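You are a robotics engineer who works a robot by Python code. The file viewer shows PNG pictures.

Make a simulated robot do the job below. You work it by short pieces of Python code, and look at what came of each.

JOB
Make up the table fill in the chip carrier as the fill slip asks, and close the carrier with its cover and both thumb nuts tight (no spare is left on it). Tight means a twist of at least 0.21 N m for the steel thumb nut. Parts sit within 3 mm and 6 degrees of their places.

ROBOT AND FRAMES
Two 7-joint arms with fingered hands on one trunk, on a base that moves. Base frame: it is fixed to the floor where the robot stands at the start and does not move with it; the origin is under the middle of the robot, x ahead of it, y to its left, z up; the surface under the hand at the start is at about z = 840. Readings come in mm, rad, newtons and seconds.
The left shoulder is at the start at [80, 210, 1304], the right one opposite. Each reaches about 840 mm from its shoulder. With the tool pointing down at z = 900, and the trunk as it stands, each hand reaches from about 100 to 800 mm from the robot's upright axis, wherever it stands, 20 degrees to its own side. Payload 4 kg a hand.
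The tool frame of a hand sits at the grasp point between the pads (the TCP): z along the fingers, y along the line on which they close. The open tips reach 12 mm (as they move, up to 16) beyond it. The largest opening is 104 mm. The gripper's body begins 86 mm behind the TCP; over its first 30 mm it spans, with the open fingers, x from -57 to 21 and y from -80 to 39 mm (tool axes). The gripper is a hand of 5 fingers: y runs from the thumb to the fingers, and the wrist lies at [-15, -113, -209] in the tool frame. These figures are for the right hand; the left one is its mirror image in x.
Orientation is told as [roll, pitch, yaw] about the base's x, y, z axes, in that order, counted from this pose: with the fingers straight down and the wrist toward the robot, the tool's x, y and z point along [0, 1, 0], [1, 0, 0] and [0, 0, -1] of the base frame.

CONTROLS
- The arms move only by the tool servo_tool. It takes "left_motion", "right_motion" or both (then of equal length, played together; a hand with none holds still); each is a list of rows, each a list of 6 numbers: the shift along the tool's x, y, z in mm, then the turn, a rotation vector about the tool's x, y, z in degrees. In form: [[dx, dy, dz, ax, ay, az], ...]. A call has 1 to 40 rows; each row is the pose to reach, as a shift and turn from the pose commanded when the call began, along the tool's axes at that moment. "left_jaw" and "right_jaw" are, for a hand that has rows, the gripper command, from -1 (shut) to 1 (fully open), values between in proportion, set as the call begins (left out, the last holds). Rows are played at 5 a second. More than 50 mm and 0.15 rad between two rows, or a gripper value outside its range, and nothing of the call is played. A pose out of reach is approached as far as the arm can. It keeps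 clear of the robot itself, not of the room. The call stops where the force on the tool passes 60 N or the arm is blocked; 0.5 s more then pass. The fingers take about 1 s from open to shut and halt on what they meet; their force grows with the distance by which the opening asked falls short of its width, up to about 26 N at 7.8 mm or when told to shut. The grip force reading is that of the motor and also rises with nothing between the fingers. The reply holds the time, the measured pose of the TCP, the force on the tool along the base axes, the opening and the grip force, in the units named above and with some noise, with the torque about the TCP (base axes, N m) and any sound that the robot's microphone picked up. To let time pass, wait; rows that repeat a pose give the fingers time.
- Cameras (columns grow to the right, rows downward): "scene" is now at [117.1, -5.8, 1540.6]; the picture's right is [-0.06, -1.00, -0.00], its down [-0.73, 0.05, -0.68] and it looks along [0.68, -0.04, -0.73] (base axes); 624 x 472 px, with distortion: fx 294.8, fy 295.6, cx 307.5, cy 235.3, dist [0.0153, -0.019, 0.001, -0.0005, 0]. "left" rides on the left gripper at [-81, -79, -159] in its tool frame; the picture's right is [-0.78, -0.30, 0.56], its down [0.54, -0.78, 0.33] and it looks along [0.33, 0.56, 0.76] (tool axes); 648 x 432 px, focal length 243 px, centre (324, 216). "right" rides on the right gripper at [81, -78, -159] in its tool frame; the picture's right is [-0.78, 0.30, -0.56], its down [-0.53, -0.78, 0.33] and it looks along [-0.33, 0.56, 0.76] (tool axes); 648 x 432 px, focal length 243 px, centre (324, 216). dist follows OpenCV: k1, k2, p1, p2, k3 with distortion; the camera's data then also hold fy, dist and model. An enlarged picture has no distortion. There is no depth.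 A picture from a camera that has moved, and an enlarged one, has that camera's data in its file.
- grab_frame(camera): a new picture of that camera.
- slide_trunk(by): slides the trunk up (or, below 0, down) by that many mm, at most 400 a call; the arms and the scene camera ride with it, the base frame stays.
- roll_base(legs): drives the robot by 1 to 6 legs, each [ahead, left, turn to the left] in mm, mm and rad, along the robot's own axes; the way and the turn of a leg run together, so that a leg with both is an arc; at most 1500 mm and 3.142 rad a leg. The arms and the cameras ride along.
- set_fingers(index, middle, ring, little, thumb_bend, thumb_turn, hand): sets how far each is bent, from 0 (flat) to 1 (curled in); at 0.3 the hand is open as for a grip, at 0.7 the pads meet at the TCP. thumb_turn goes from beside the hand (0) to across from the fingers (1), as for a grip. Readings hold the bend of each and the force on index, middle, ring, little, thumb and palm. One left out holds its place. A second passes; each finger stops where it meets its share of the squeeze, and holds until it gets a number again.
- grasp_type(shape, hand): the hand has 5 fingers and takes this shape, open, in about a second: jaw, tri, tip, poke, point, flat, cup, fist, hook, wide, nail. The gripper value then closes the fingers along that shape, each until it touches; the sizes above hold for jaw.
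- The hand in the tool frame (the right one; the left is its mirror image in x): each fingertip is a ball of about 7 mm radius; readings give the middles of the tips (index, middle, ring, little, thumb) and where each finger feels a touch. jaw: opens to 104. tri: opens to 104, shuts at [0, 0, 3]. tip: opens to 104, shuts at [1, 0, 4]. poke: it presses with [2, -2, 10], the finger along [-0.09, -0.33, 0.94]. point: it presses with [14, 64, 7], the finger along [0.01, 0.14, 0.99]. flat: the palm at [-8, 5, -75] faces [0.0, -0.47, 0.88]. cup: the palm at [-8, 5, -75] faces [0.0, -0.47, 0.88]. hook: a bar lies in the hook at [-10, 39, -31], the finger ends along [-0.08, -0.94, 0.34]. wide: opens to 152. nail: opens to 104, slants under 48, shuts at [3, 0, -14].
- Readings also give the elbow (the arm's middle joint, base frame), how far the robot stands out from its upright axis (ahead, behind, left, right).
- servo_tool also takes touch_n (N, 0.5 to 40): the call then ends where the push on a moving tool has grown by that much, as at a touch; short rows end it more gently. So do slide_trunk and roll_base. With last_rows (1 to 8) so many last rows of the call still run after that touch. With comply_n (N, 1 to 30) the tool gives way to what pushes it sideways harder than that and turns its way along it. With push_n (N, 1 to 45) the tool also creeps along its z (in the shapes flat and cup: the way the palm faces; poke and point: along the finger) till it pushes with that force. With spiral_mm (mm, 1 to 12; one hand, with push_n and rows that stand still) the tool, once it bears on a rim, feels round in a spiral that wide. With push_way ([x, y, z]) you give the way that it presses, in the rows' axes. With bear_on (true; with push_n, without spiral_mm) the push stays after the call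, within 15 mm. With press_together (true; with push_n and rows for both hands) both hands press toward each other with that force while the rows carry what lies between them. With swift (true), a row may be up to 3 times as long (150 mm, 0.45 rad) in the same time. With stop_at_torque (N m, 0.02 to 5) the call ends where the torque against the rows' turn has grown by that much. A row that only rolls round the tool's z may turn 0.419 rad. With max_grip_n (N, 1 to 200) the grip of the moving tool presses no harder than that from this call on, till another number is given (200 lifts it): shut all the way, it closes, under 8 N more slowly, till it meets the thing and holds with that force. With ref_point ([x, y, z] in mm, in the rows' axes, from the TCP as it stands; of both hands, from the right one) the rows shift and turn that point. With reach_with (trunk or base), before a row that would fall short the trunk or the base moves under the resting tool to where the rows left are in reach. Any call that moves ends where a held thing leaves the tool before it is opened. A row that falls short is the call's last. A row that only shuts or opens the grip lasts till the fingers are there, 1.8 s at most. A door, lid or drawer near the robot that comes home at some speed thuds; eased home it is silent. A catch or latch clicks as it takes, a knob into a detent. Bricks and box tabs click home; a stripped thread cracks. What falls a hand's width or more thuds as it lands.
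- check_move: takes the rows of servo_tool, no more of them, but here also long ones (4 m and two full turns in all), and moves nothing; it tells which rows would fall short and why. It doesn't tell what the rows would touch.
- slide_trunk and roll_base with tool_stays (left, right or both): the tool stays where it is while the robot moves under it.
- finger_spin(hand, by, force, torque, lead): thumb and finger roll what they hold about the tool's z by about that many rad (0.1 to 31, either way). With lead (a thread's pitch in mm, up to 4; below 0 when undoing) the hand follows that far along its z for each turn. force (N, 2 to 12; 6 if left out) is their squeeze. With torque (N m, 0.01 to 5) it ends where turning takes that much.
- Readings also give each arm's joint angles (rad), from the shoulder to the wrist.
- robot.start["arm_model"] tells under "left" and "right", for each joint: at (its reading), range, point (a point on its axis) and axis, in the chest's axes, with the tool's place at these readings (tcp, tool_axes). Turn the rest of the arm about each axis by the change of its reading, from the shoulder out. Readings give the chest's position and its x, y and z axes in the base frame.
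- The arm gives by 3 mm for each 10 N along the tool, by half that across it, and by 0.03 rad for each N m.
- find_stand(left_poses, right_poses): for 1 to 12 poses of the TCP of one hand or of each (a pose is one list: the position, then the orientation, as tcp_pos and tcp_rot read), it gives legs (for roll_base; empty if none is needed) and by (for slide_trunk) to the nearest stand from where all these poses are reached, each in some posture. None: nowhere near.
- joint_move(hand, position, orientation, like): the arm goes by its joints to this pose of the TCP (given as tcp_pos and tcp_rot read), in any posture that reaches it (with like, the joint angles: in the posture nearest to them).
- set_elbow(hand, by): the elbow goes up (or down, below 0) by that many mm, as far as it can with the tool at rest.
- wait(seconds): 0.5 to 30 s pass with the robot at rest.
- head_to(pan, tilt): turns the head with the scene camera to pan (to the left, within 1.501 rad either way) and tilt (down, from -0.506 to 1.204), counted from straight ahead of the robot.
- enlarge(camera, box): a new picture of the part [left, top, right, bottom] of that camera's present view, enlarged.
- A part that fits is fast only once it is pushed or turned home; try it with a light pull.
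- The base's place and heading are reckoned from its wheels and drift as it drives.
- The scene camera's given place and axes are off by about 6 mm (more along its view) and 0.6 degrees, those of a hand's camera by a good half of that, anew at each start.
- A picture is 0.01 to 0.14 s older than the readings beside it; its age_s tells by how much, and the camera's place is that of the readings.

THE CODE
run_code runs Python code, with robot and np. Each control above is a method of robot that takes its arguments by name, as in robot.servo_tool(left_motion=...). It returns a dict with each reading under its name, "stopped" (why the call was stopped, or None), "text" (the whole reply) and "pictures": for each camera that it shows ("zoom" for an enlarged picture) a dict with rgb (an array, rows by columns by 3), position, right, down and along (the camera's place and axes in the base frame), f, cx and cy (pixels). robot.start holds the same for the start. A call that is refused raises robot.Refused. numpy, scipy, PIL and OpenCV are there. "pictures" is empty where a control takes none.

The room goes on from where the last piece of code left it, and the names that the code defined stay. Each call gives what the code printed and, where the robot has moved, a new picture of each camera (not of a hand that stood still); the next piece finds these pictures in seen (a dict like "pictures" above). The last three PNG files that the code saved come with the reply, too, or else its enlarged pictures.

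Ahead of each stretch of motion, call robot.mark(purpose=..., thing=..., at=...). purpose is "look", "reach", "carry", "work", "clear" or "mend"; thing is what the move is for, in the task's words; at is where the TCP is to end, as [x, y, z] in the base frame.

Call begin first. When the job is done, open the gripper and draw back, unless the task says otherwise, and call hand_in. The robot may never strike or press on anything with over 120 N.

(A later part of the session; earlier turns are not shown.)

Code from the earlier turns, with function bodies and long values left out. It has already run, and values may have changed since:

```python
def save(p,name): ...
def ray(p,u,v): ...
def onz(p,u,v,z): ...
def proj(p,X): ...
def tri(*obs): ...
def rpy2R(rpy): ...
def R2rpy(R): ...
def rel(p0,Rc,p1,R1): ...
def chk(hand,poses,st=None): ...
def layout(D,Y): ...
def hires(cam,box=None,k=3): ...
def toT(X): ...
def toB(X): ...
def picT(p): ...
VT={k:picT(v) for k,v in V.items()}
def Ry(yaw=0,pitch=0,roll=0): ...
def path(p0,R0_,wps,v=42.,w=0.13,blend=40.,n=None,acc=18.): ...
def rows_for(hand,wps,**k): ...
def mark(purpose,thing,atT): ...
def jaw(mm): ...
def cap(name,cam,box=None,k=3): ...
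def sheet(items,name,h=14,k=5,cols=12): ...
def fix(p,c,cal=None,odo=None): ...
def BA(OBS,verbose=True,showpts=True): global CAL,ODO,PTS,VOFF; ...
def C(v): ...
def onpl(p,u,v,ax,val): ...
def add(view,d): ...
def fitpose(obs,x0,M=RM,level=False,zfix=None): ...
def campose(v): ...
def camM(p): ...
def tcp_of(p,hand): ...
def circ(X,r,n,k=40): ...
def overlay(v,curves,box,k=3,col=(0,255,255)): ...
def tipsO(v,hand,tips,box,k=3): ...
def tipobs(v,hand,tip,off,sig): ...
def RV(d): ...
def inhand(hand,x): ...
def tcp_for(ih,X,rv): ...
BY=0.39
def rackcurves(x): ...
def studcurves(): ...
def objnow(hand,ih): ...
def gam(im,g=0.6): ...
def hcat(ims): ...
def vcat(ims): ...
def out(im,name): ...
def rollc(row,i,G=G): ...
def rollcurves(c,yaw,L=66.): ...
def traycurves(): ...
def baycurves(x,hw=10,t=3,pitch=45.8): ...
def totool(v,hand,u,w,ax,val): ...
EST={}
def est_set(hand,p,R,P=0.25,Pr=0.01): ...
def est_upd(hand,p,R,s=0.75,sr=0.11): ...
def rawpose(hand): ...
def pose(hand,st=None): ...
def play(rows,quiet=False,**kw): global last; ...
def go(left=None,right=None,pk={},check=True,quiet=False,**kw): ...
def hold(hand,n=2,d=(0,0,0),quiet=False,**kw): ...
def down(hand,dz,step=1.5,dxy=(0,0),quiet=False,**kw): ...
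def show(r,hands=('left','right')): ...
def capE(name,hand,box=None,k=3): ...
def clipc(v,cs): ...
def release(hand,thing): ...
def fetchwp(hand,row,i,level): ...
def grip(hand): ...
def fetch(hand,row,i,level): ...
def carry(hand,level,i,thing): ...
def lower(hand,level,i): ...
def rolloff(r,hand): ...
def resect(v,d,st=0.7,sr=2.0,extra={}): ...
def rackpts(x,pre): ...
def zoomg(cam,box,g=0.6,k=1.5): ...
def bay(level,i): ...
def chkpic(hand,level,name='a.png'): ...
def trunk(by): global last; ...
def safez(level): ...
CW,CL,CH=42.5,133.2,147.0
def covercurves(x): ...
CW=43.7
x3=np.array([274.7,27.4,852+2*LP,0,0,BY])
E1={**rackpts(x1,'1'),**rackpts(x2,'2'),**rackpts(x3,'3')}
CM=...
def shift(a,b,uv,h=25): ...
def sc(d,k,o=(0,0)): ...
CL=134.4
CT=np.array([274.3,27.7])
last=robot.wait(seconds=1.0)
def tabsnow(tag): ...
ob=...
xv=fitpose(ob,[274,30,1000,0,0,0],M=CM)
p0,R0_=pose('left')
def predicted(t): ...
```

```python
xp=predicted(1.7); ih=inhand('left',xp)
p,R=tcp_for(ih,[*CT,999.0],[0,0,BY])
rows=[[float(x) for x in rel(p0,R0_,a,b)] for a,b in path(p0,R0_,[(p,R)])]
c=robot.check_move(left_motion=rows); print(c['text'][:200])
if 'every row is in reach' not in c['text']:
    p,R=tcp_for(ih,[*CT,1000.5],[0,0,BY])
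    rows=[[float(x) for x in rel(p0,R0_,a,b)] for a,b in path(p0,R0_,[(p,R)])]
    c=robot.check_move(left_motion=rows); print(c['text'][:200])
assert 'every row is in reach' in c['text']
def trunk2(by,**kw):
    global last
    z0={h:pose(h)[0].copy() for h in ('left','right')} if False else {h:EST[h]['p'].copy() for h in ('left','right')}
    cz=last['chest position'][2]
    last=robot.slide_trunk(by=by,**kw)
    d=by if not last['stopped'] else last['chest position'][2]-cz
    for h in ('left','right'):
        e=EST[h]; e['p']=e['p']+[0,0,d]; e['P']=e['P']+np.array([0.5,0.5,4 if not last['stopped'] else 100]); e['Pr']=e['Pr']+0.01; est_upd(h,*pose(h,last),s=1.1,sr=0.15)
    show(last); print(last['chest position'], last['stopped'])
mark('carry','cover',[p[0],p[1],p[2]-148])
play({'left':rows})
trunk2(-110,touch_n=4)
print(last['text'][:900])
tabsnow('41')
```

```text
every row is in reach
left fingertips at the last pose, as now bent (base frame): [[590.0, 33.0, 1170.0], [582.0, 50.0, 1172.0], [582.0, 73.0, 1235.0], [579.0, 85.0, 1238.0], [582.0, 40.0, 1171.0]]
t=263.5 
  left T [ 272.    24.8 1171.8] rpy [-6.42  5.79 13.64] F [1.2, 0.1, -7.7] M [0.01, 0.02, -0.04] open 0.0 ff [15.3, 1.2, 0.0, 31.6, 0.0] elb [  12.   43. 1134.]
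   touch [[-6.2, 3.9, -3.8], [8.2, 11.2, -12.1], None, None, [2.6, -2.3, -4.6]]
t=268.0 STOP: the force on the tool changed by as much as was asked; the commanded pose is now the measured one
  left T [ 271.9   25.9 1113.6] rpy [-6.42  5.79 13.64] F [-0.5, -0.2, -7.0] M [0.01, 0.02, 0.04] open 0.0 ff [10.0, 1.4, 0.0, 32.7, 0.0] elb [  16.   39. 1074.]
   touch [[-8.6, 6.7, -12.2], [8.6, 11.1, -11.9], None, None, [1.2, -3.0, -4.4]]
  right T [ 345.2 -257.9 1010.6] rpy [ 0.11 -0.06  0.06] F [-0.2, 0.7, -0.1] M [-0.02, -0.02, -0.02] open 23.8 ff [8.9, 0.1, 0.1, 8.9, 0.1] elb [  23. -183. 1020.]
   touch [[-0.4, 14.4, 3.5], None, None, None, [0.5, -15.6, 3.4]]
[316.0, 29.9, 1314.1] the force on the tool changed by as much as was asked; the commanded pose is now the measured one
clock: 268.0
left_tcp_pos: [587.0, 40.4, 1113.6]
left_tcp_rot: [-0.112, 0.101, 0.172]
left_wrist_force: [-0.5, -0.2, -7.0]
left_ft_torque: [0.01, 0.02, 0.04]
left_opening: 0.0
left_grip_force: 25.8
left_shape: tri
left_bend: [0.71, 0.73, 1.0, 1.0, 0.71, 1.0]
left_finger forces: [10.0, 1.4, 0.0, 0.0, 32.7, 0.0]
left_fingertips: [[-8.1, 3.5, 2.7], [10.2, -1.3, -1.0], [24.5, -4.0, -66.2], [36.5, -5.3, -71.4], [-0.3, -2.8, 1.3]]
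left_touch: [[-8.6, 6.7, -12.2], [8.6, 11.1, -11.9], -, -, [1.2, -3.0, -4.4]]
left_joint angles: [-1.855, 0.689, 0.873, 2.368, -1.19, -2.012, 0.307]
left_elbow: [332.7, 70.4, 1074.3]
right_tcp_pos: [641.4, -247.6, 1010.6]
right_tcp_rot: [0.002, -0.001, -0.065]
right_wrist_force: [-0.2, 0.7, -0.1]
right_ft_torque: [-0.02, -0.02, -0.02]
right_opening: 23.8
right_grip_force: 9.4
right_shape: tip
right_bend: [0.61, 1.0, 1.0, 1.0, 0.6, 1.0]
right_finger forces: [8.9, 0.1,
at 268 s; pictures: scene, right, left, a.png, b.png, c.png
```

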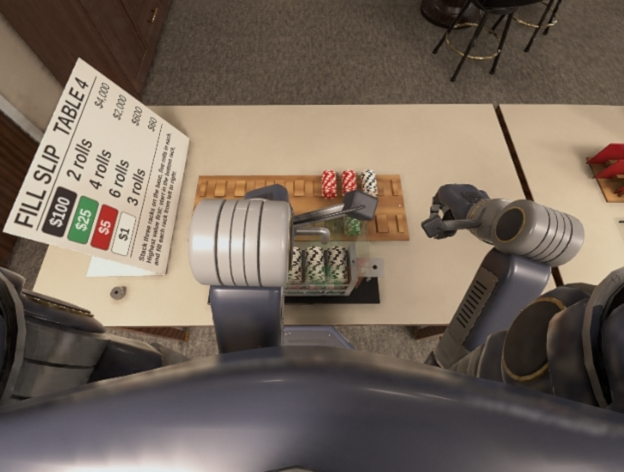

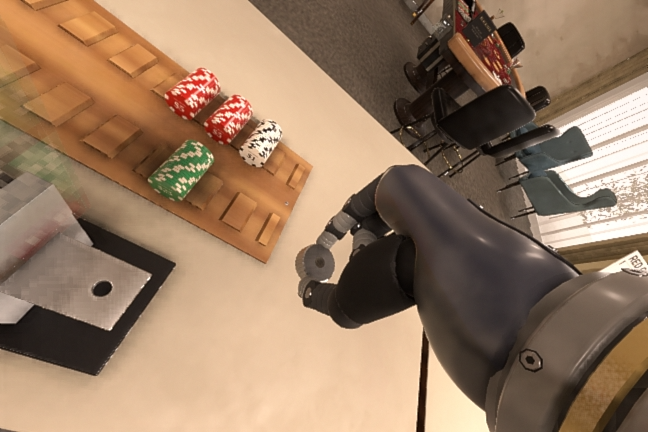

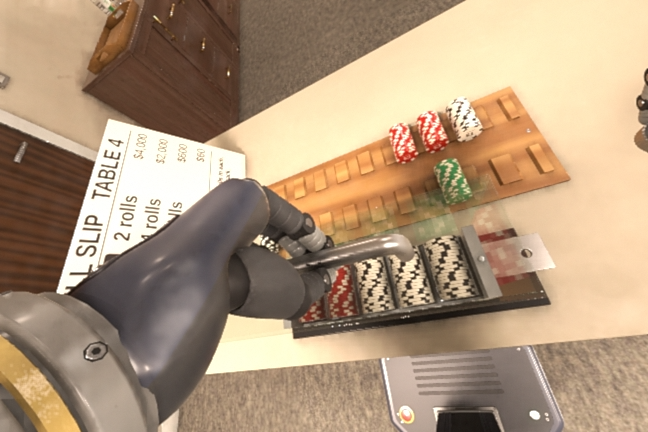

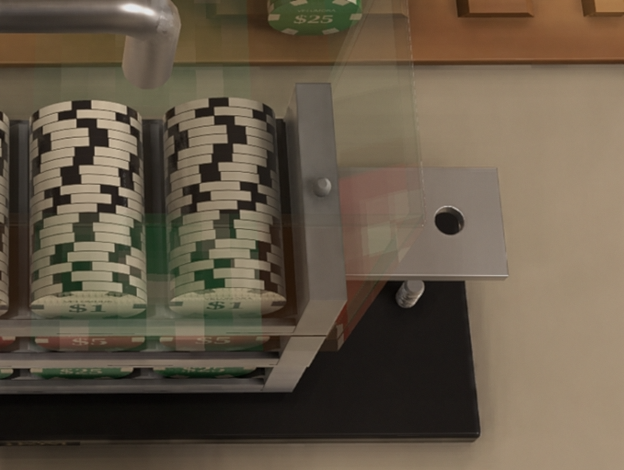

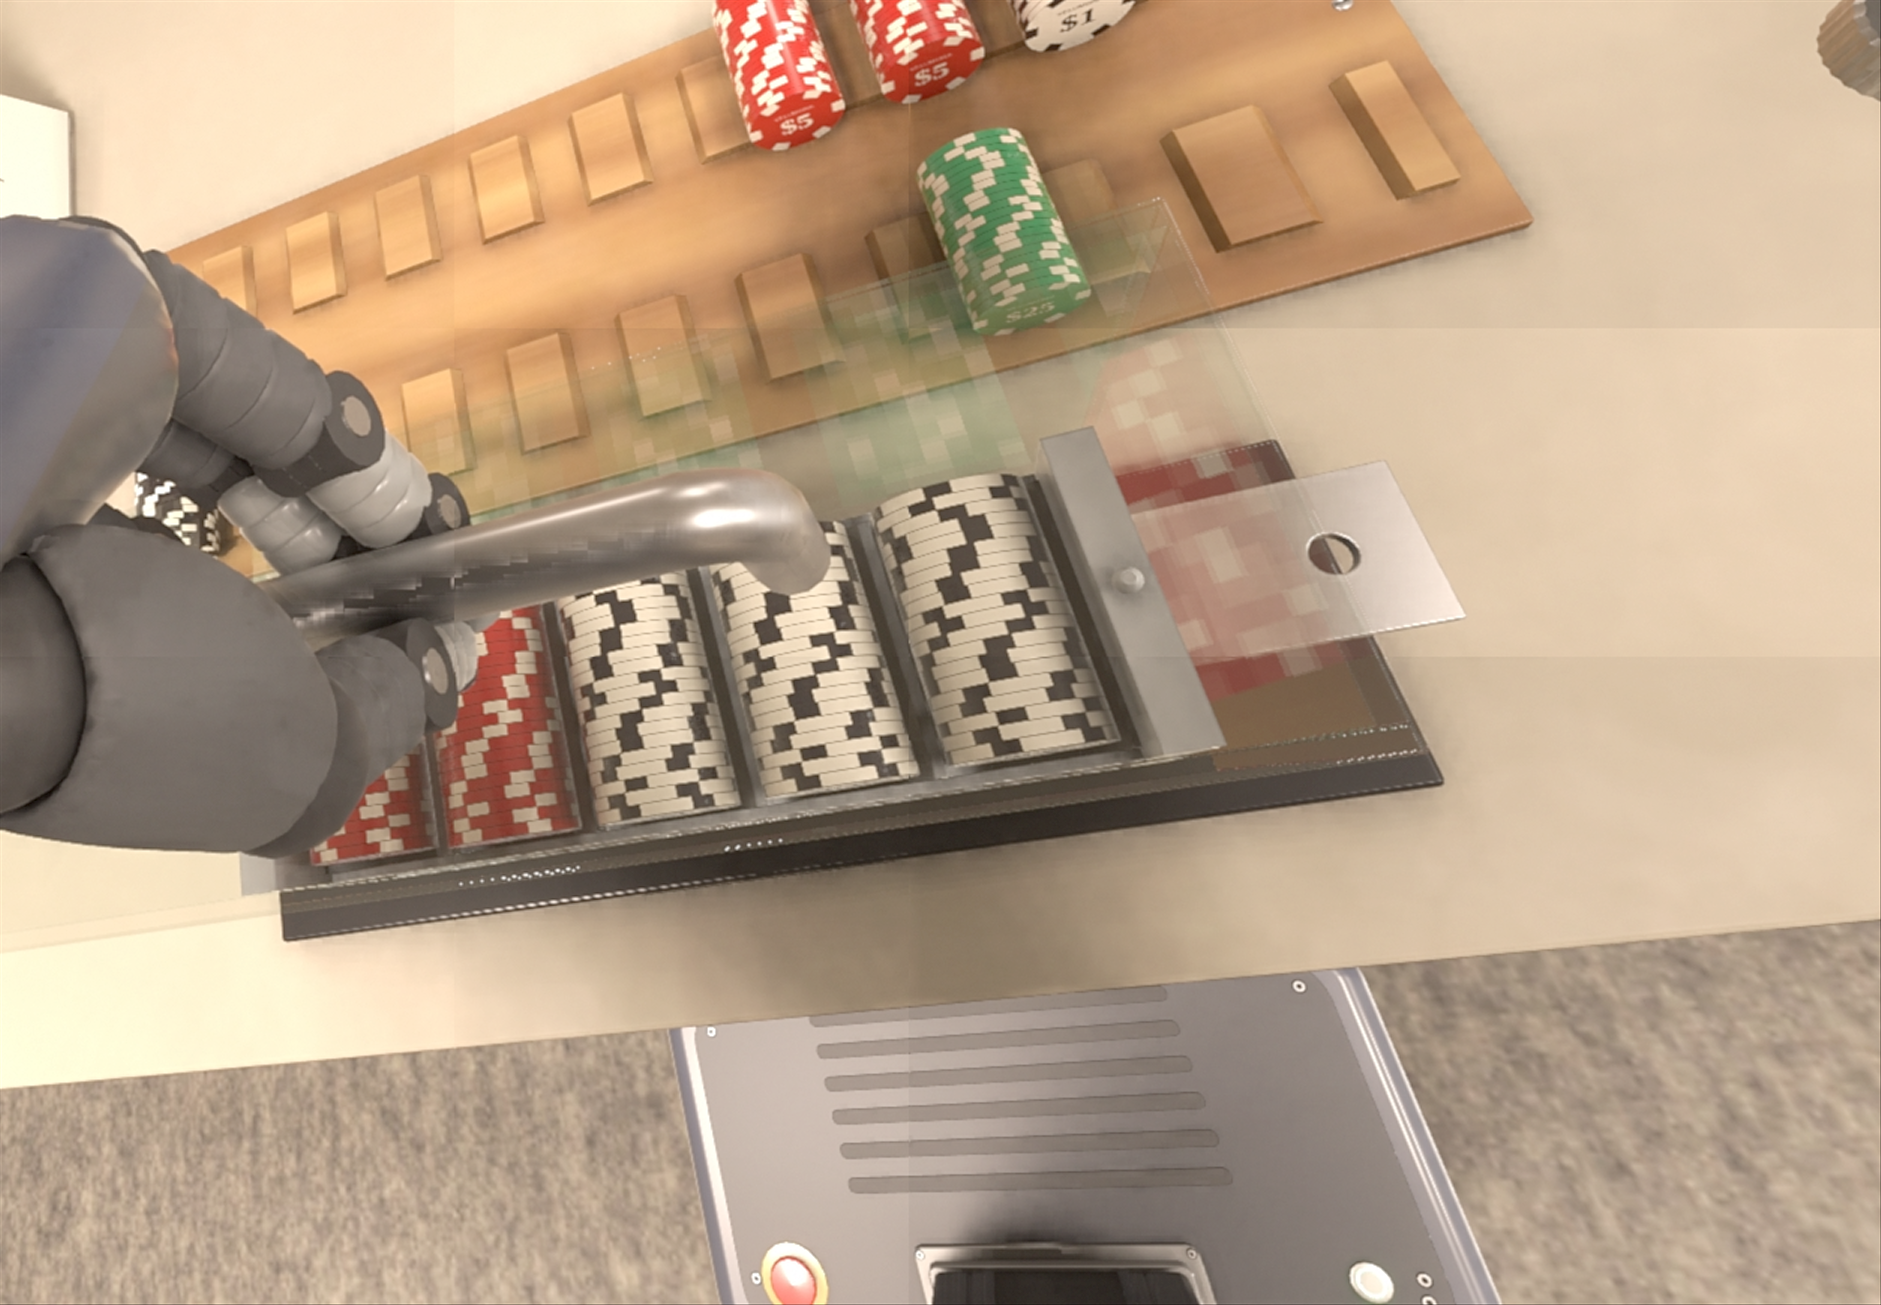

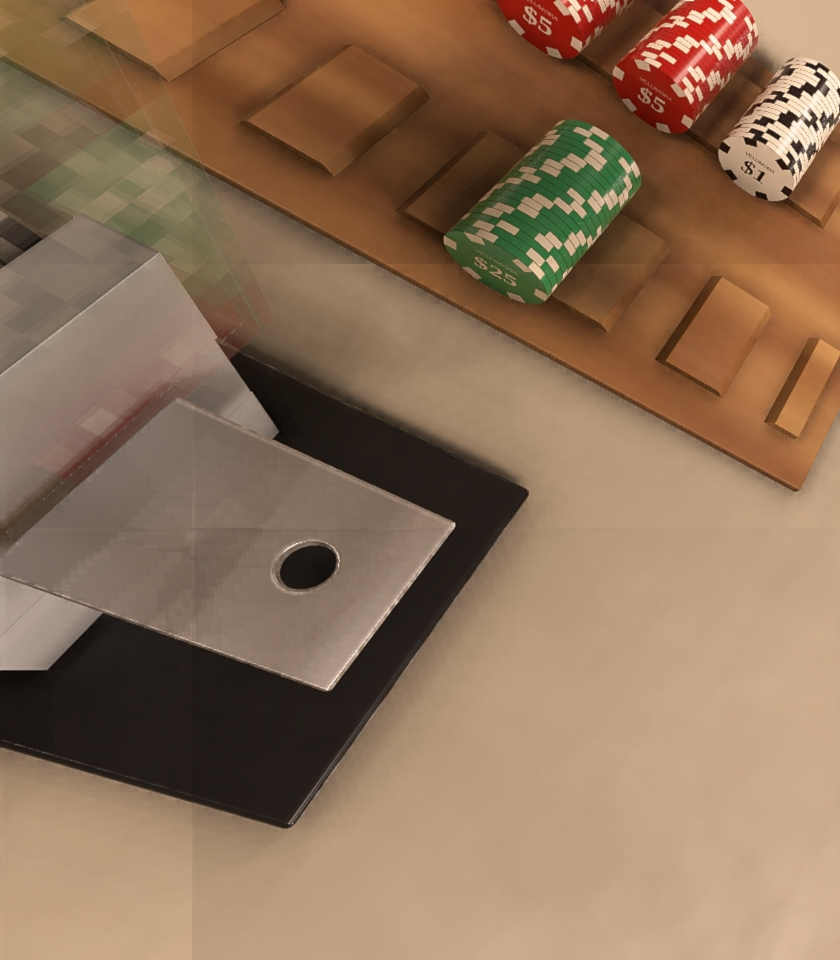

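```python
print(PTS); print(E1)
for v in ('s41','l41','r41'):
    P={**PTS,**E1}; uv=proj(C(v),np.array(list(P.values())))
    k=1.5 if v[0]=='l' else 1
    H,W=VT[v]['rgb'].shape[:2]
    print(v,{n:tuple((u*k).round(0)) for n,u in zip(P,uv) if 0<u[0]<W and 0<u[1]<H})
```

```text
{'trNR': array([ 380.56, -263.25,  844.81]), 'trFR': array([ 579.59, -261.93,  845.05]), 'trNL': array([377.72, 300.45, 844.9 ]), 'trFL': array([576.19, 301.7 , 844.88]), 'tabR': array([722.35, -55.61, 845.7 ]), 'tabL': array([730.51, 294.39, 845.69]), 'nutR': array([ 632.12, -218.86,  853.34]), 'B_FL': array([ 764.55, -153.83,  884.25]), 'B_FL2': array([ 764.07, -164.83,  884.31]), 'pinBR': array([ 725.6 , -399.63,  888.88]), 'pinCF': array([ 624.14, -393.58,  889.13]), 'pinAL': array([ 284.33, -227.92,  889.38]), 'pinAR': array([ 287.14, -468.49,  889.4 ]), 'A_FL': array([ 322.47, -222.13,  884.35]), 'A_FL2': array([ 322.24, -233.69,  884.31]), 'A_NL': array([ 247.41, -222.47,  884.22]), 'A_NL2': array([ 247.88, -234.22,  884.29]), 'bpL': array([272.3 , 149.03, 855.85]), 'stR': array([ 274.34, -146.21,  871.61]), 'stL': array([271.95, 203.14, 871.71]), 'bFL': array([325.74, 226.99, 851.1 ]), 'bFR': array([ 328.7 , -170.21,  851.3 ]), 'H_FL': array([308.58, 150.61, 918.08]), 'H_FL2': array([308.46, 138.64, 916.47]), 'H_NL': array([233.33, 150.66, 918.11]), 'H_NL2': array([233.2 , 138.55, 918.22]), 'bNR': array([ 220.96, -171.11,  851.2 ]), 'bNL': array([218.29, 226.11, 851.2 ]), 'H_NLb': array([233.16, 152.47, 874.04]), 'A_NLb': array([ 247.37, -222.38,  840.09])}
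{'1FL': array([310.63, 155.45, 896.5 ]), '1FL2': array([310.72, 143.45, 896.5 ]), '1NL': array([235.64, 154.94, 896.5 ]), '1NL2': array([235.72, 142.94, 896.5 ]), '1NLb': array([235.64, 154.94, 852.  ]), '1FLb': array([310.63, 155.45, 852.  ]), '1NL2b': array([235.72, 142.94, 852.  ]), '1FR': array([312.36, -98.54, 896.5 ]), '1FR2': array([312.28, -86.54, 896.5 ]), '1NR': array([237.37, -99.05, 896.5 ]), '1NR2': array([237.28, -87.05, 896.5 ]), '1NRb': array([237.37, -99.05, 852.  ]), '1NR2b': array([237.28, -87.05, 852.  ]), '1FRb': array([312.36, -98.54, 852.  ]), '1pL': array([273.18, 149.2 , 901.  ]), '1pR': array([274.82, -92.8 , 901.  ]), '2FL': array([310.63, 154.95, 941.  ]), '2FL2': array([310.72, 142.95, 941.  ]), '2NL': array([235.64, 154.44, 941.  ]), '2NL2': array([235.72, 142.44, 941.  ]), '2NLb': array([235.64, 154.44, 896.5 ]), '2FLb': array([310.63, 154.95, 896.5 ]), '2NL2b': array([235.72, 142.44, 896.5 ]), '2FR': array([312.36, -99.04, 941.  ]), '2FR2': array([312.28, -87.04, 941.  ]), '2NR': array([237.37, -99.55, 941.  ]), '2NR2': array([237.28, -87.55, 941.  ]), '2NRb': array([237.37, -99.55, 896.5 ]), '2NR2b': array([237.28, -87.55, 896.5 ]), '2FRb': array([312.36, -99.04, 896.5 ]), '2pL': array([273.18, 148.7 , 945.5 ]), '2pR': array([274.82, -93.3 , 945.5 ]), '3FL': array([311.33, 154.65, 985.5 ]), '3FL2': array([311.42, 142.65, 985.5 ]), '3NL': array([236.34, 154.14, 985.5 ]), '3NL2': array([236.42, 142.14, 985.5 ]), '3NLb': array([236.34, 154.14, 941.  ]), '3FLb': array([311.33, 154.65, 941.  ]), '3NL2b': array([236.42, 142.14, 941.  ]), '3FR': array([313.06, -99.34, 985.5 ]), '3FR2': array([312.98, -87.34, 985.5 ]), '3NR': array([238.07, -99.85, 985.5 ]), '3NR2': array([237.98, -87.85, 985.5 ]), '3NRb': array([238.07, -99.85, 941.  ]), '3NR2b':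 array([237.98, -87.85, 941.  ]), '3FRb': array([313.06, -99.34, 941.  ]), '3pL': array([273.88, 148.4 , 990.  ]), '3pR': array([275.52, -93.6 , 990.  ])}
s41 {'A_FL': (603.0, 157.0), 'stR': (413.0, 285.0), 'bFR': (451.0, 169.0), 'bNR': (479.0, 434.0), 'A_NLb': (595.0, 372.0), '1FR': (293.0, 171.0), '1FR2': (261.0, 171.0), '1NR': (306.0, 365.0), '1NR2': (273.0, 365.0), '1NRb': (290.0, 391.0), '1NR2b': (259.0, 391.0), '1FRb': (279.0, 207.0), '1pR': (284.0, 262.0), '2FR': (310.0, 130.0), '2FR2': (277.0, 131.0), '2NR': (324.0, 335.0), '2NR2': (289.0, 336.0), '2NRb': (307.0, 365.0), '2NR2b': (274.0, 365.0), '2FRb': (294.0, 171.0), '2pR': (302.0, 227.0), '3FR': (329.0, 82.0), '3FR2': (293.0, 83.0), '3NR': (345.0, 299.0), '3NR2': (308.0, 300.0), '3NRb': (325.0, 333.0), '3NR2b': (290.0, 334.0), '3FRb': (311.0, 129.0), '3pR': (320.0, 184.0)}
l41 {'trNR': (1527.0, 216.0), 'trNL': (140.0, 603.0), 'trFL': (129.0, 266.0), 'tabL': (131.0, 52.0), 'pinAL': (1627.0, 490.0), 'A_FL': (1515.0, 374.0), 'A_FL2': (1567.0, 363.0), 'A_NL': (1673.0, 635.0), 'A_NL2': (1731.0, 623.0), 'bpL': (426.0, 772.0), 'stR': (1273.0, 604.0), 'stL': (293.0, 794.0), 'bFL': (263.0, 678.0), 'bFR': (1270.0, 435.0), 'H_FL': (338.0, 668.0), 'H_FL2': (368.0, 663.0), 'H_NL': (360.0, 887.0), 'H_NL2': (390.0, 883.0), 'bNR': (1439.0, 776.0), 'bNL': (283.0, 938.0), 'H_NLb': (411.0, 880.0), 'A_NLb': (1592.0, 654.0), '1FL': (354.0, 671.0), '1FL2': (381.0, 664.0), '1NL': (377.0, 878.0), '1NL2': (406.0, 873.0), '1NLb': (429.0, 871.0), '1FLb': (405.0, 681.0), '1NL2b': (456.0, 866.0), '1FR': (1059.0, 506.0), '1FR2': (1018.0, 515.0), '1NR': (1158.0, 755.0), '1NR2': (1111.0, 762.0), '1NRb': (1139.0, 759.0), '1NR2b': (1098.0, 766.0), '1FRb': (1052.0, 534.0), '1pL': (373.0, 767.0), '1pR': (1085.0, 627.0), '2FL': (295.0, 658.0), '2FL2':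 (324.0, 651.0), '2NL': (315.0, 886.0), '2NL2': (347.0, 881.0), '2NLb': (378.0, 877.0), '2FLb': (355.0, 670.0), '2NL2b': (407.0, 873.0), '2FR': (1070.0, 469.0), '2FR2': (1024.0, 481.0), '2NR': (1184.0, 749.0), '2NR2': (1130.0, 757.0), '2NRb': (1160.0, 754.0), '2NR2b': (1113.0, 762.0), '2FRb': (1061.0, 505.0), '2pL': (313.0, 764.0), '2pR': (1100.0, 604.0), '3FL': (223.0, 642.0), '3FL2': (254.0, 634.0), '3NL': (239.0, 893.0), '3NL2': (273.0, 888.0), '3NLb': (316.0, 883.0), '3FLb': (295.0, 656.0), '3NL2b': (347.0, 878.0), '3FR': (1082.0, 420.0), '3FR2': (1029.0, 434.0), '3NR': (1215.0, 737.0), '3NR2': (1153.0, 747.0), '3NRb': (1184.0, 745.0), '3NR2b': (1130.0, 754.0), '3FRb': (1070.0, 467.0), '3pL': (238.0, 758.0), '3pR': (1118.0, 572.0)}
r41 {'trNR': (797.0, 487.0), 'pinAL': (624.0, 674.0), 'A_FL': (667.0, 557.0), 'A_FL2': (697.0, 572.0), 'A_NL': (533.0, 795.0), 'A_NL2': (572.0, 807.0), 'stR': (334.0, 601.0), 'bFR': (526.0, 489.0), 'bNR': (288.0, 823.0), 'A_NLb': (520.0, 778.0), '1FR': (247.0, 387.0), '1FR2': (198.0, 364.0), '1NRb': (42.0, 665.0), '1FRb': (275.0, 428.0), '1pR': (84.0, 496.0), '2FR': (211.0, 332.0), '2FR2': (150.0, 303.0), '2FRb': (249.0, 388.0), '2pR': (1.0, 456.0), '3FR': (157.0, 245.0), '3FR2': (80.0, 206.0), '3FRb': (215.0, 330.0)}
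at 268 s; pictures: none, as the robot has not moved
```

```python
resect('s41',{'stR':(413,286),'bNR':(480,437),'3FR':(331.5,84),'3FR2':(296,84),'3NR':(347,301),'3pR':(323,185)},extra=E1)
resect('l41',sc({'trNR':(1532,222),'bFR':(1275,440),'bNR':(1443,779),'bNL':(285,937),'3FR':(1092,427),'3FR2':(1041,438),'3NR':(1222,745),'3NL':(242,894)},1.5),extra=E1)
resect('r41',{'trNR':(799,489),'bFR':(528,491),'bNR':(289,825),'3FR':(161,254),'1FRb':(278,432)},extra=E1)
obs={'s41':{'hR':(449.5,219.5),'RFO':(498,168),'RNO':(508,276)},
 'l41':sc({'hR':(1333,553),'RFO':(1385,461),'RNO':(1465,616),'TFR':(1161,199)},1.5),
 'r41':{'hR':(306,566),'RFO':(455,523),'RNO':(330,690),'RFI':(177,398)}}
xw=fitpose(obs,[274,28,940,0,0,0],M=CM)
R=RV(xw[3:]); print('bar',xw[:3]+R@[0,0,187],'hR',xw[:3]+R@CM['hR'],'hL',xw[:3]+R@CM['hL'])
print(pose('left')[0])
out(overlay('l41',covercurves(xw),[0,0,1254,870],1.5),'a.png')
out(overlay('s41',covercurves(xw),[0,0,624,470],2),'b.png')
out(overlay('r41',covercurves(xw),[0,150,560,850],2),'c.png')
```

```text
s41 off [-0.45 -0.03  0.03  0.45 -0.56 -2.14] res [ 1.7  0.7  0.4 -1.2 -0.6 -0.2 -0.7 -0.   0.1  0.1 -0.5  0.3]
l41 off [-1.85 -0.78  0.17 -1.02  0.25 -3.75] res [ 0.8 -0.2  0.2 -0.1  0.2  1.7  0.1  0.9 -1.4 -1.3 -3.   0.3  0.3 -1.4
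  0.6  0.2]
r41 off [ 0.12 -1.36 -0.39 -0.6  -1.22  0.24] res [-1.   0.8 -0.6  0.7  1.6  0.9  0.  -1.4 -0.1 -0.7]
   s41 {'hR': (-1.2, 2.2), 'RFO': (0.2, 0.3), 'RNO': (1.9, 0.7)}
   l41 {'hR': (-2.4, 0.4), 'RFO': (-0.3, -1.3), 'RNO': (0.8, -0.3), 'TFR': (0.0, 0.0)}
   r41 {'hR': (-0.7, -1.5), 'RFO': (1.3, 0.3), 'RNO': (0.1, 0.6), 'RFI': (0.0, -0.3)}
pose [277.27  30.45 939.78   0.69  -0.44   0.24] ± [0.49 0.1  0.34 0.11 0.15 0.15]
bar [ 275.85   28.21 1126.77] hR [ 277.96 -144.6   943.38] hL [276.49 205.37 947.58]
[ 271.72   25.72 1112.8 ]
at 268 s; pictures: a.png, b.png, c.png
```

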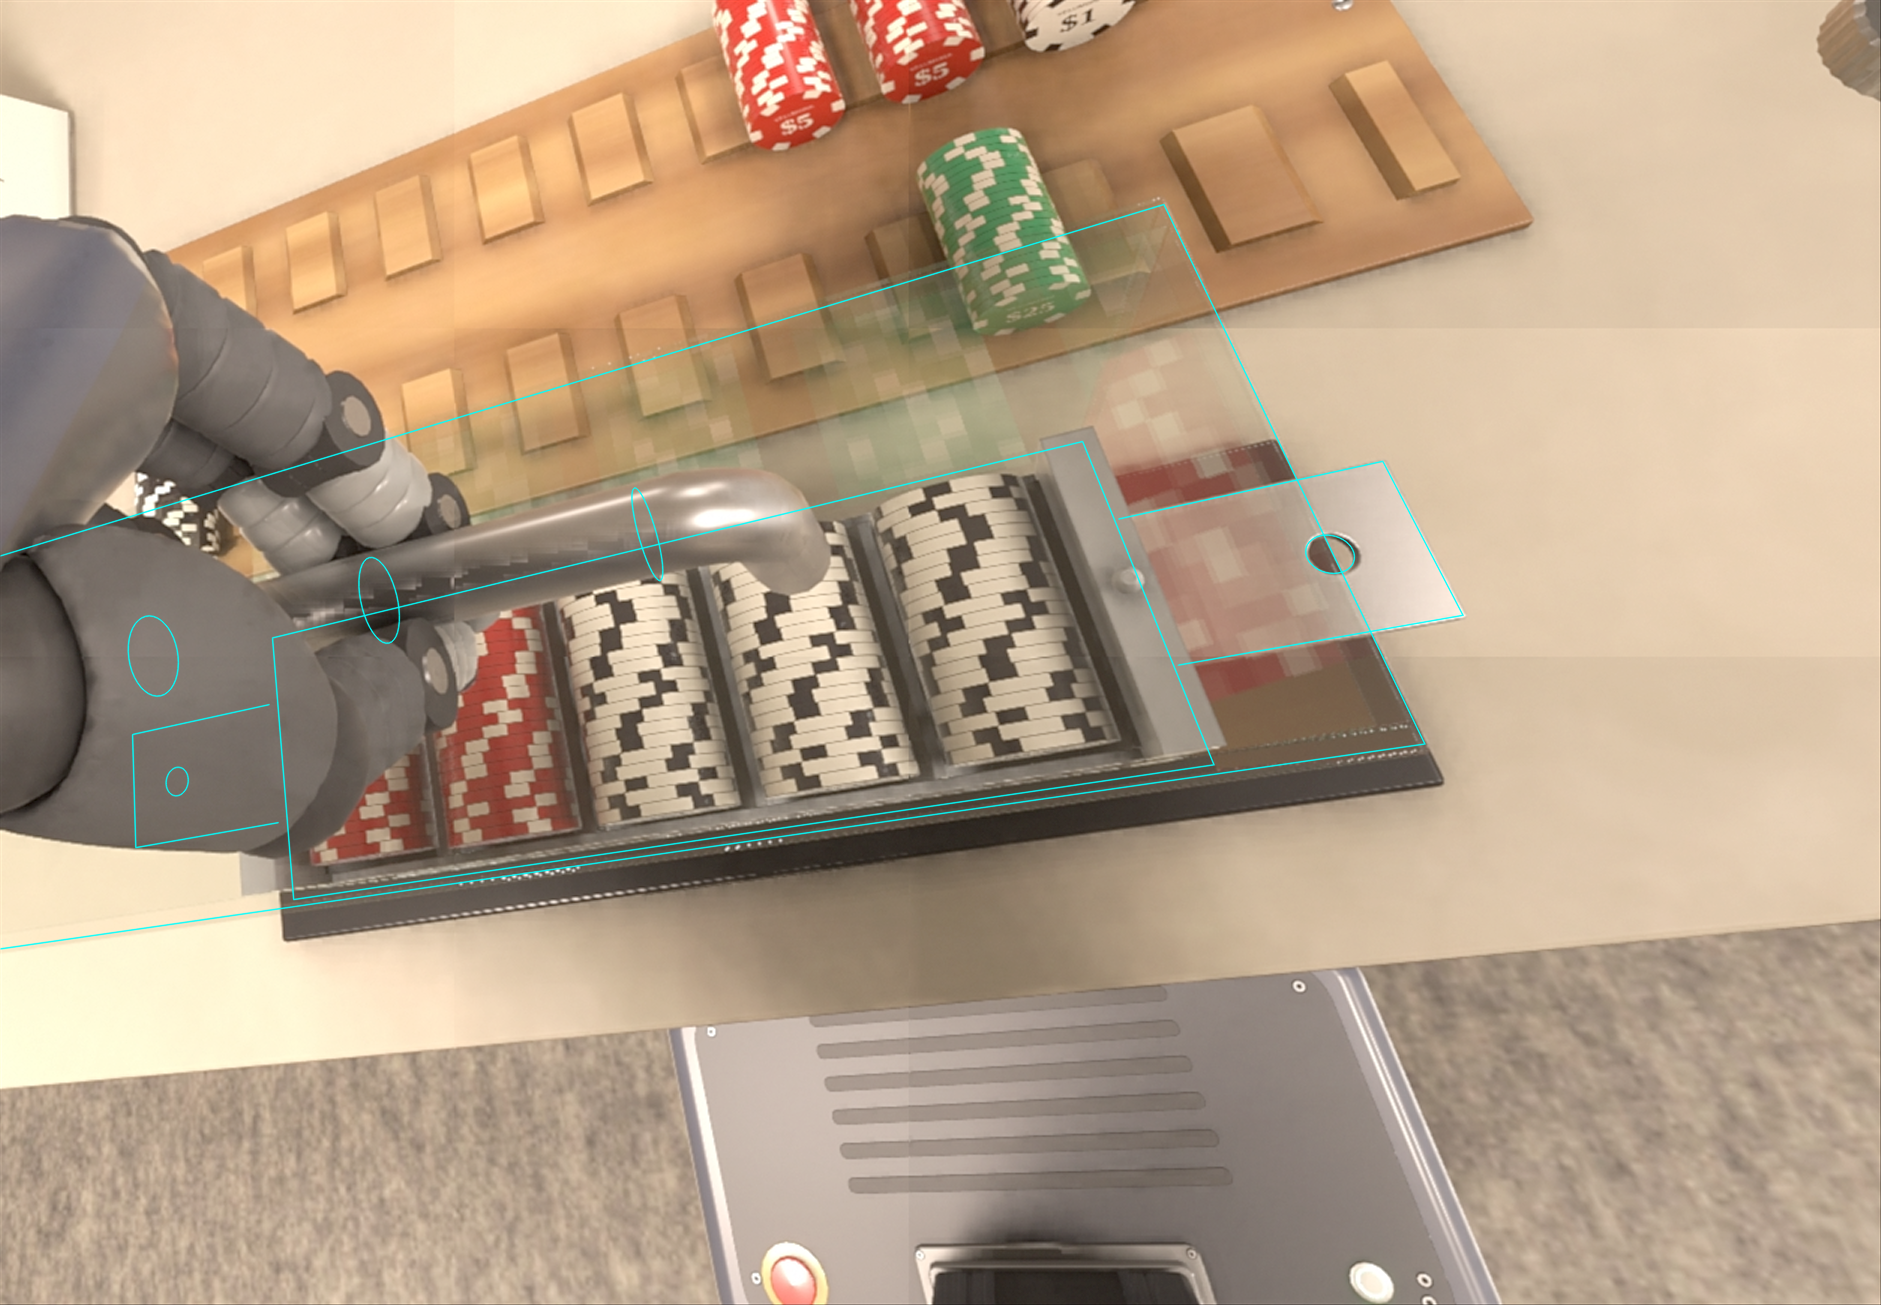

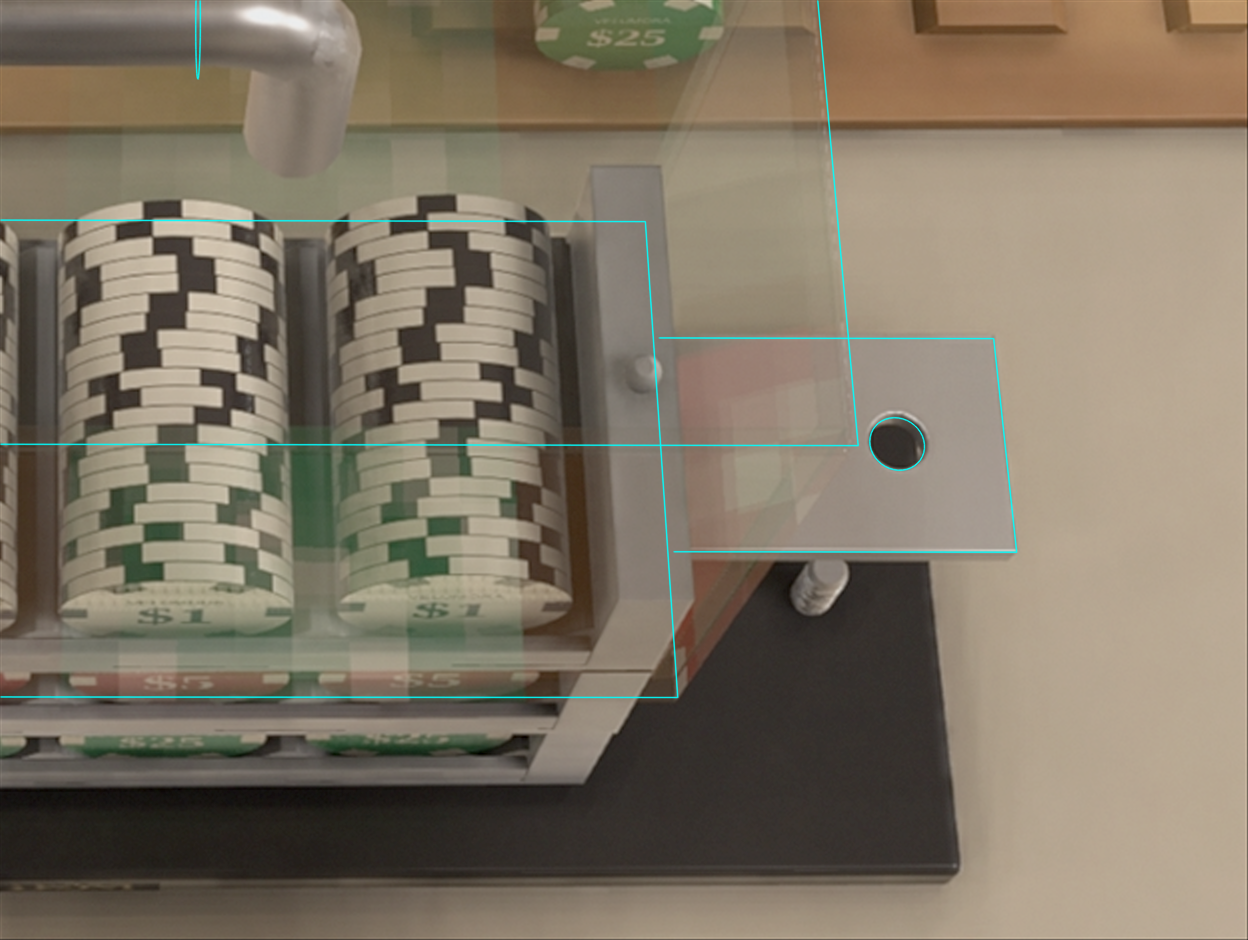

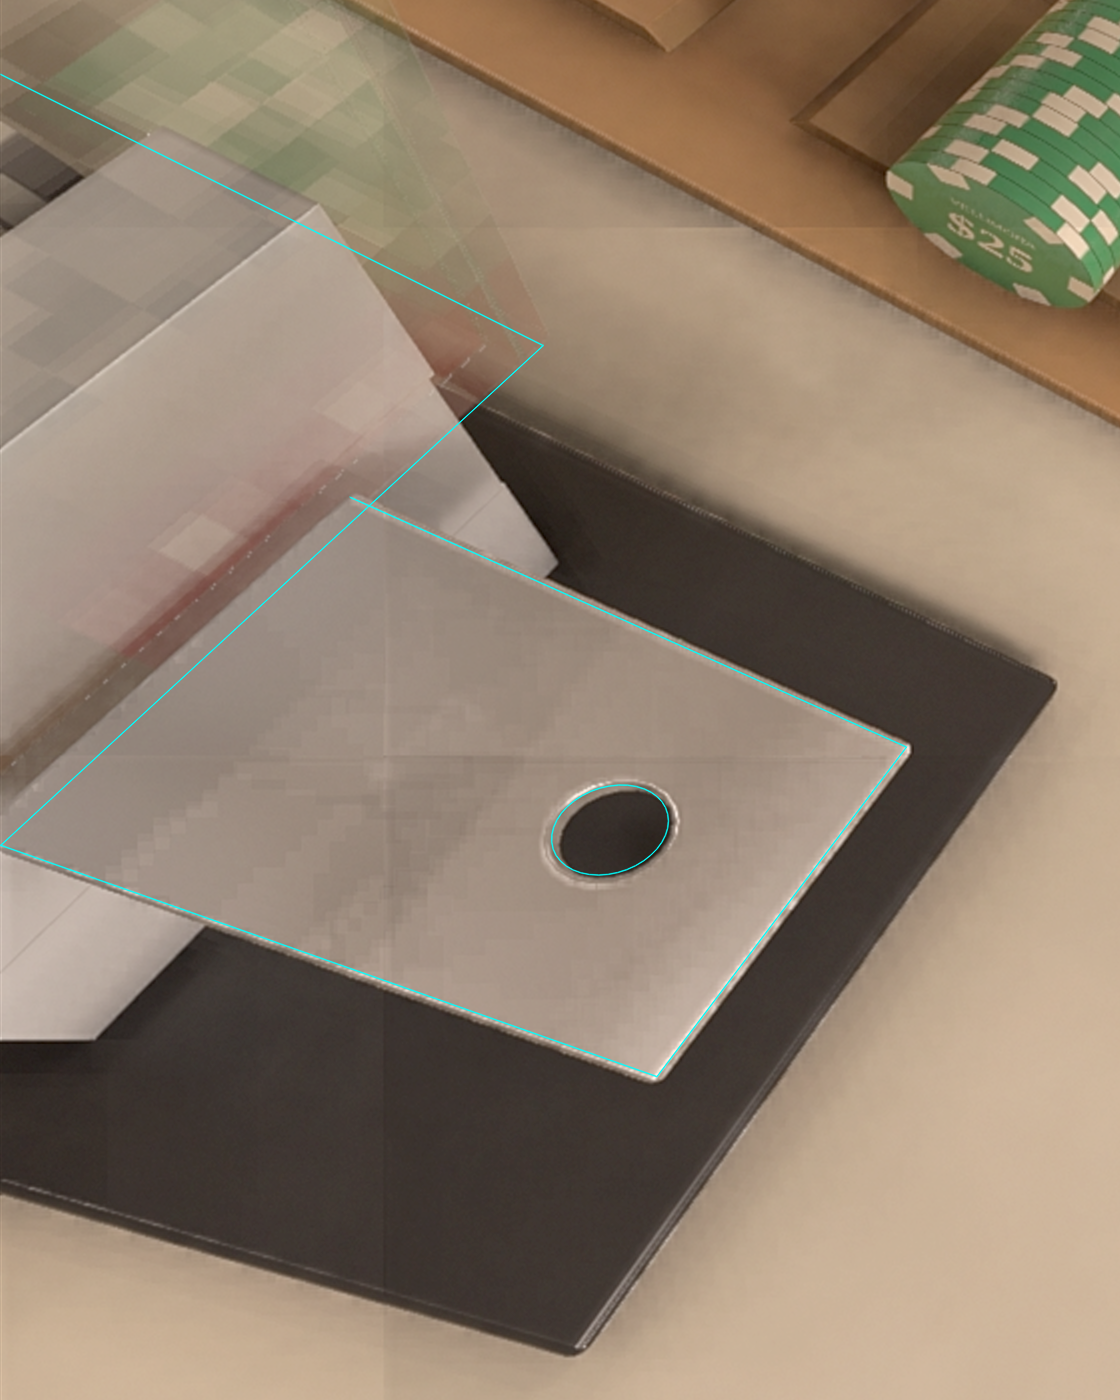

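```python
xv=xw.copy(); p0,R0_=pose('left')
for t in (0,1.0):
    xp=predicted(t); ih=inhand('left',xp)
    for z in (939.8,941.5):
        p,R=tcp_for(ih,[273.6,28.0,z],[0,0,BY])
        rows=[[float(x) for x in rel(p0,R0_,a,b)] for a,b in path(p0,R0_,[(p,R)])]
        c=robot.check_move(left_motion=rows)
        print(t,z,xp.round(1),p.round(1),np.degrees(R2rpy(R)).round(1),len(rows),c['text'][:200].replace('\n',' | '))
```

```text
0 939.8 [277.3  30.5 939.8   0.7  -0.4   0.2] [ 269.4   25.3 1112.9] [-7.1  6.5 13.7] 1 every row is in reach | left fingertips at the last pose, as now bent (base frame): [[589.0, 32.0, 1111.0], [582.0, 50.0, 1113.0], [582.0, 73.0, 1176.0], [579.0, 85.0, 1179.0], [582.0, 39.0, 1113.0]]
0 941.5 [277.3  30.5 939.8   0.7  -0.4   0.2] [ 269.4   25.3 1114.6] [-7.1  6.5 13.7] 1 every row is in reach | left fingertips at the last pose, as now bent (base frame): [[589.0, 32.0, 1113.0], [582.0, 50.0, 1115.0], [582.0, 73.0, 1178.0], [579.0, 85.0, 1181.0], [582.0, 39.0, 1114.0]]
1.0 939.8 [278.4  31.9 939.8   1.1  -0.8  -0.1] [ 269.3   25.2 1112.9] [-7.5  6.9 14. ] 1 every row is in reach | left fingertips at the last pose, as now bent (base frame): [[589.0, 32.0, 1111.0], [582.0, 50.0, 1113.0], [582.0, 73.0, 1176.0], [579.0, 86.0, 1179.0], [582.0, 39.0, 1113.0]]
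1.0 941.5 [278.4  31.9 939.8   1.1  -0.8  -0.1] [ 269.3   25.2 1114.6] [-7.5  6.9 14. ] 1 every row is in reach | left fingertips at the last pose, as now bent (base frame): [[589.0, 32.0, 1113.0], [582.0, 50.0, 1115.0], [582.0, 73.0, 1177.0], [579.0, 86.0, 1181.0], [582.0, 39.0, 1115.0]]
at 268 s; pictures: scene
```

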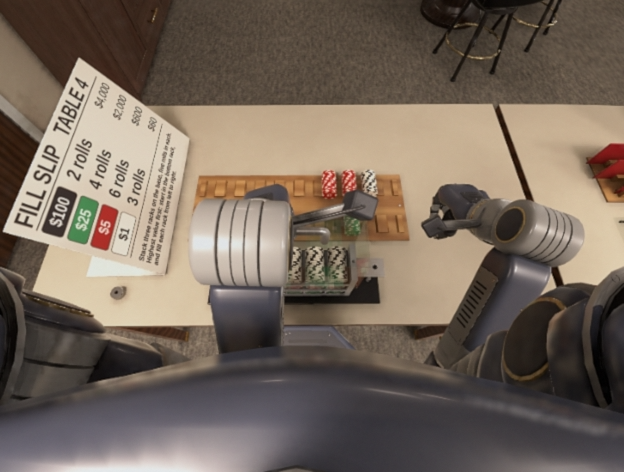

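```python
xp=predicted(0.7); ih=inhand('left',xp)
p,R=tcp_for(ih,[273.6,28.0,939.8],[0,0,BY])
rows=[[float(x) for x in rel(p0,R0_,a,b)] for a,b in path(p0,R0_,[(p,R)])]
c=robot.check_move(left_motion=rows); assert 'every row is in reach' in c['text']
mark('carry','cover',[p[0],p[1],p[2]-88])
play({'left':rows})
trunk2(-63,touch_n=4.5)
print(last['left_fingertips'],last['left_joint angles'])
def tabs2(tag):
    cap('s'+tag,'scene',[310,230,414,308],6); capE('l'+tag,'left',[230,130,648,420],3); capE('r'+tag,'right',[0,130,260,420],4)
    save(VT['s'+tag],'a.png'); out(overlay('l'+tag,[],[0,0,1254,870],1.5),'b.png'); save(VT['r'+tag],'c.png')
    for v in ('s'+tag,'l'+tag,'r'+tag):
        P={**PTS,**E1}; P={n:P[n] for n in P if n in ('stR','stL','bFR','bNR','bNL','trNR','3FR','3FR2','3NR','3NL','3pR','1FRb','1NRb')}
        uv=proj(C(v),np.array(list(P.values()))); k=1.5 if v[0]=='l' else 1
        H,W=VT[v]['rgb'].shape[:2]
        print(v,{n:tuple((u*k).round(0)) for n,u in zip(P,uv) if 0<u[0]<W and 0<u[1]<H})
tabs2('42')
```

```text
t=268.7 
  left T [ 271.5   26.  1114.3] rpy [-7.28  6.76 13.58] F [-0.2, -0.1, -6.9] M [0.0, 0.03, 0.04] open 0.3 ff [9.2, 1.2, 0.1, 34.4, 0.0] elb [  15.   32. 1076.]
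   touch [[-8.7, 6.6, -11.8], [9.8, 10.0, -12.5], None, None, [0.8, -3.0, -4.0]]
t=273.4 
  left T [ 271.2   24.8 1051.4] rpy [-7.33  6.7  13.52] F [-0.4, -0.7, -6.8] M [-0.02, 0.02, 0.03] open 0.3 ff [9.1, 1.5, 0.1, 36.1, 0.0] elb [  12.   35. 1014.]
   touch [[-7.9, 7.1, -11.7], [8.9, 11.5, -11.4], None, None, [2.1, -3.4, -3.4]]
  right T [ 345.5 -258.8  948.6] rpy [ 0.11 -0.17  0.06] F [-0.2, 0.3, -1.1] M [-0.02, 0.03, 0.01] open 25.2 ff [9.2, 0.0, 0.0, 9.3, 0.0] elb [  24. -183.  957.]
   touch [[0.4, 13.7, 4.3], None, None, None, [0.8, -14.9, 2.9]]
[316.1, 28.8, 1251.1] None
[[-8.1, 3.5, 2.7], [10.2, -1.3, -1.0], [24.5, -4.0, -66.2], [36.5, -5.3, -71.4], [0.9, -2.7, 1.2]] [-1.857, 0.702, 0.888, 2.377, -1.18, -2.012, 0.302]
s42 {'stR': (386.0, 238.0), 'bFR': (426.0, 115.0), 'bNR': (458.0, 400.0), '1NRb': (252.0, 353.0), '1FRb': (239.0, 155.0), '3FR': (299.0, 6.0), '3FR2': (259.0, 6.0), '3NR': (319.0, 243.0), '3pR': (291.0, 115.0)}
l42 {'trNR': (1592.0, 122.0), 'stR': (1304.0, 564.0), 'stL': (191.0, 785.0), 'bFR': (1297.0, 373.0), 'bNR': (1496.0, 764.0), 'bNL': (180.0, 948.0), '1NRb': (1145.0, 745.0), '1FRb': (1046.0, 488.0), '3NL': (88.0, 904.0), '3FR': (1095.0, 329.0), '3FR2': (1030.0, 347.0), '3NR': (1263.0, 715.0), '3pR': (1140.0, 511.0)}
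r42 {'stR': (402.0, 656.0), 'bFR': (723.0, 481.0), 'bNR': (321.0, 1039.0), '1FRb': (309.0, 370.0)}
at 273 s; pictures: scene, right, left, a.png, b.png, c.png
```

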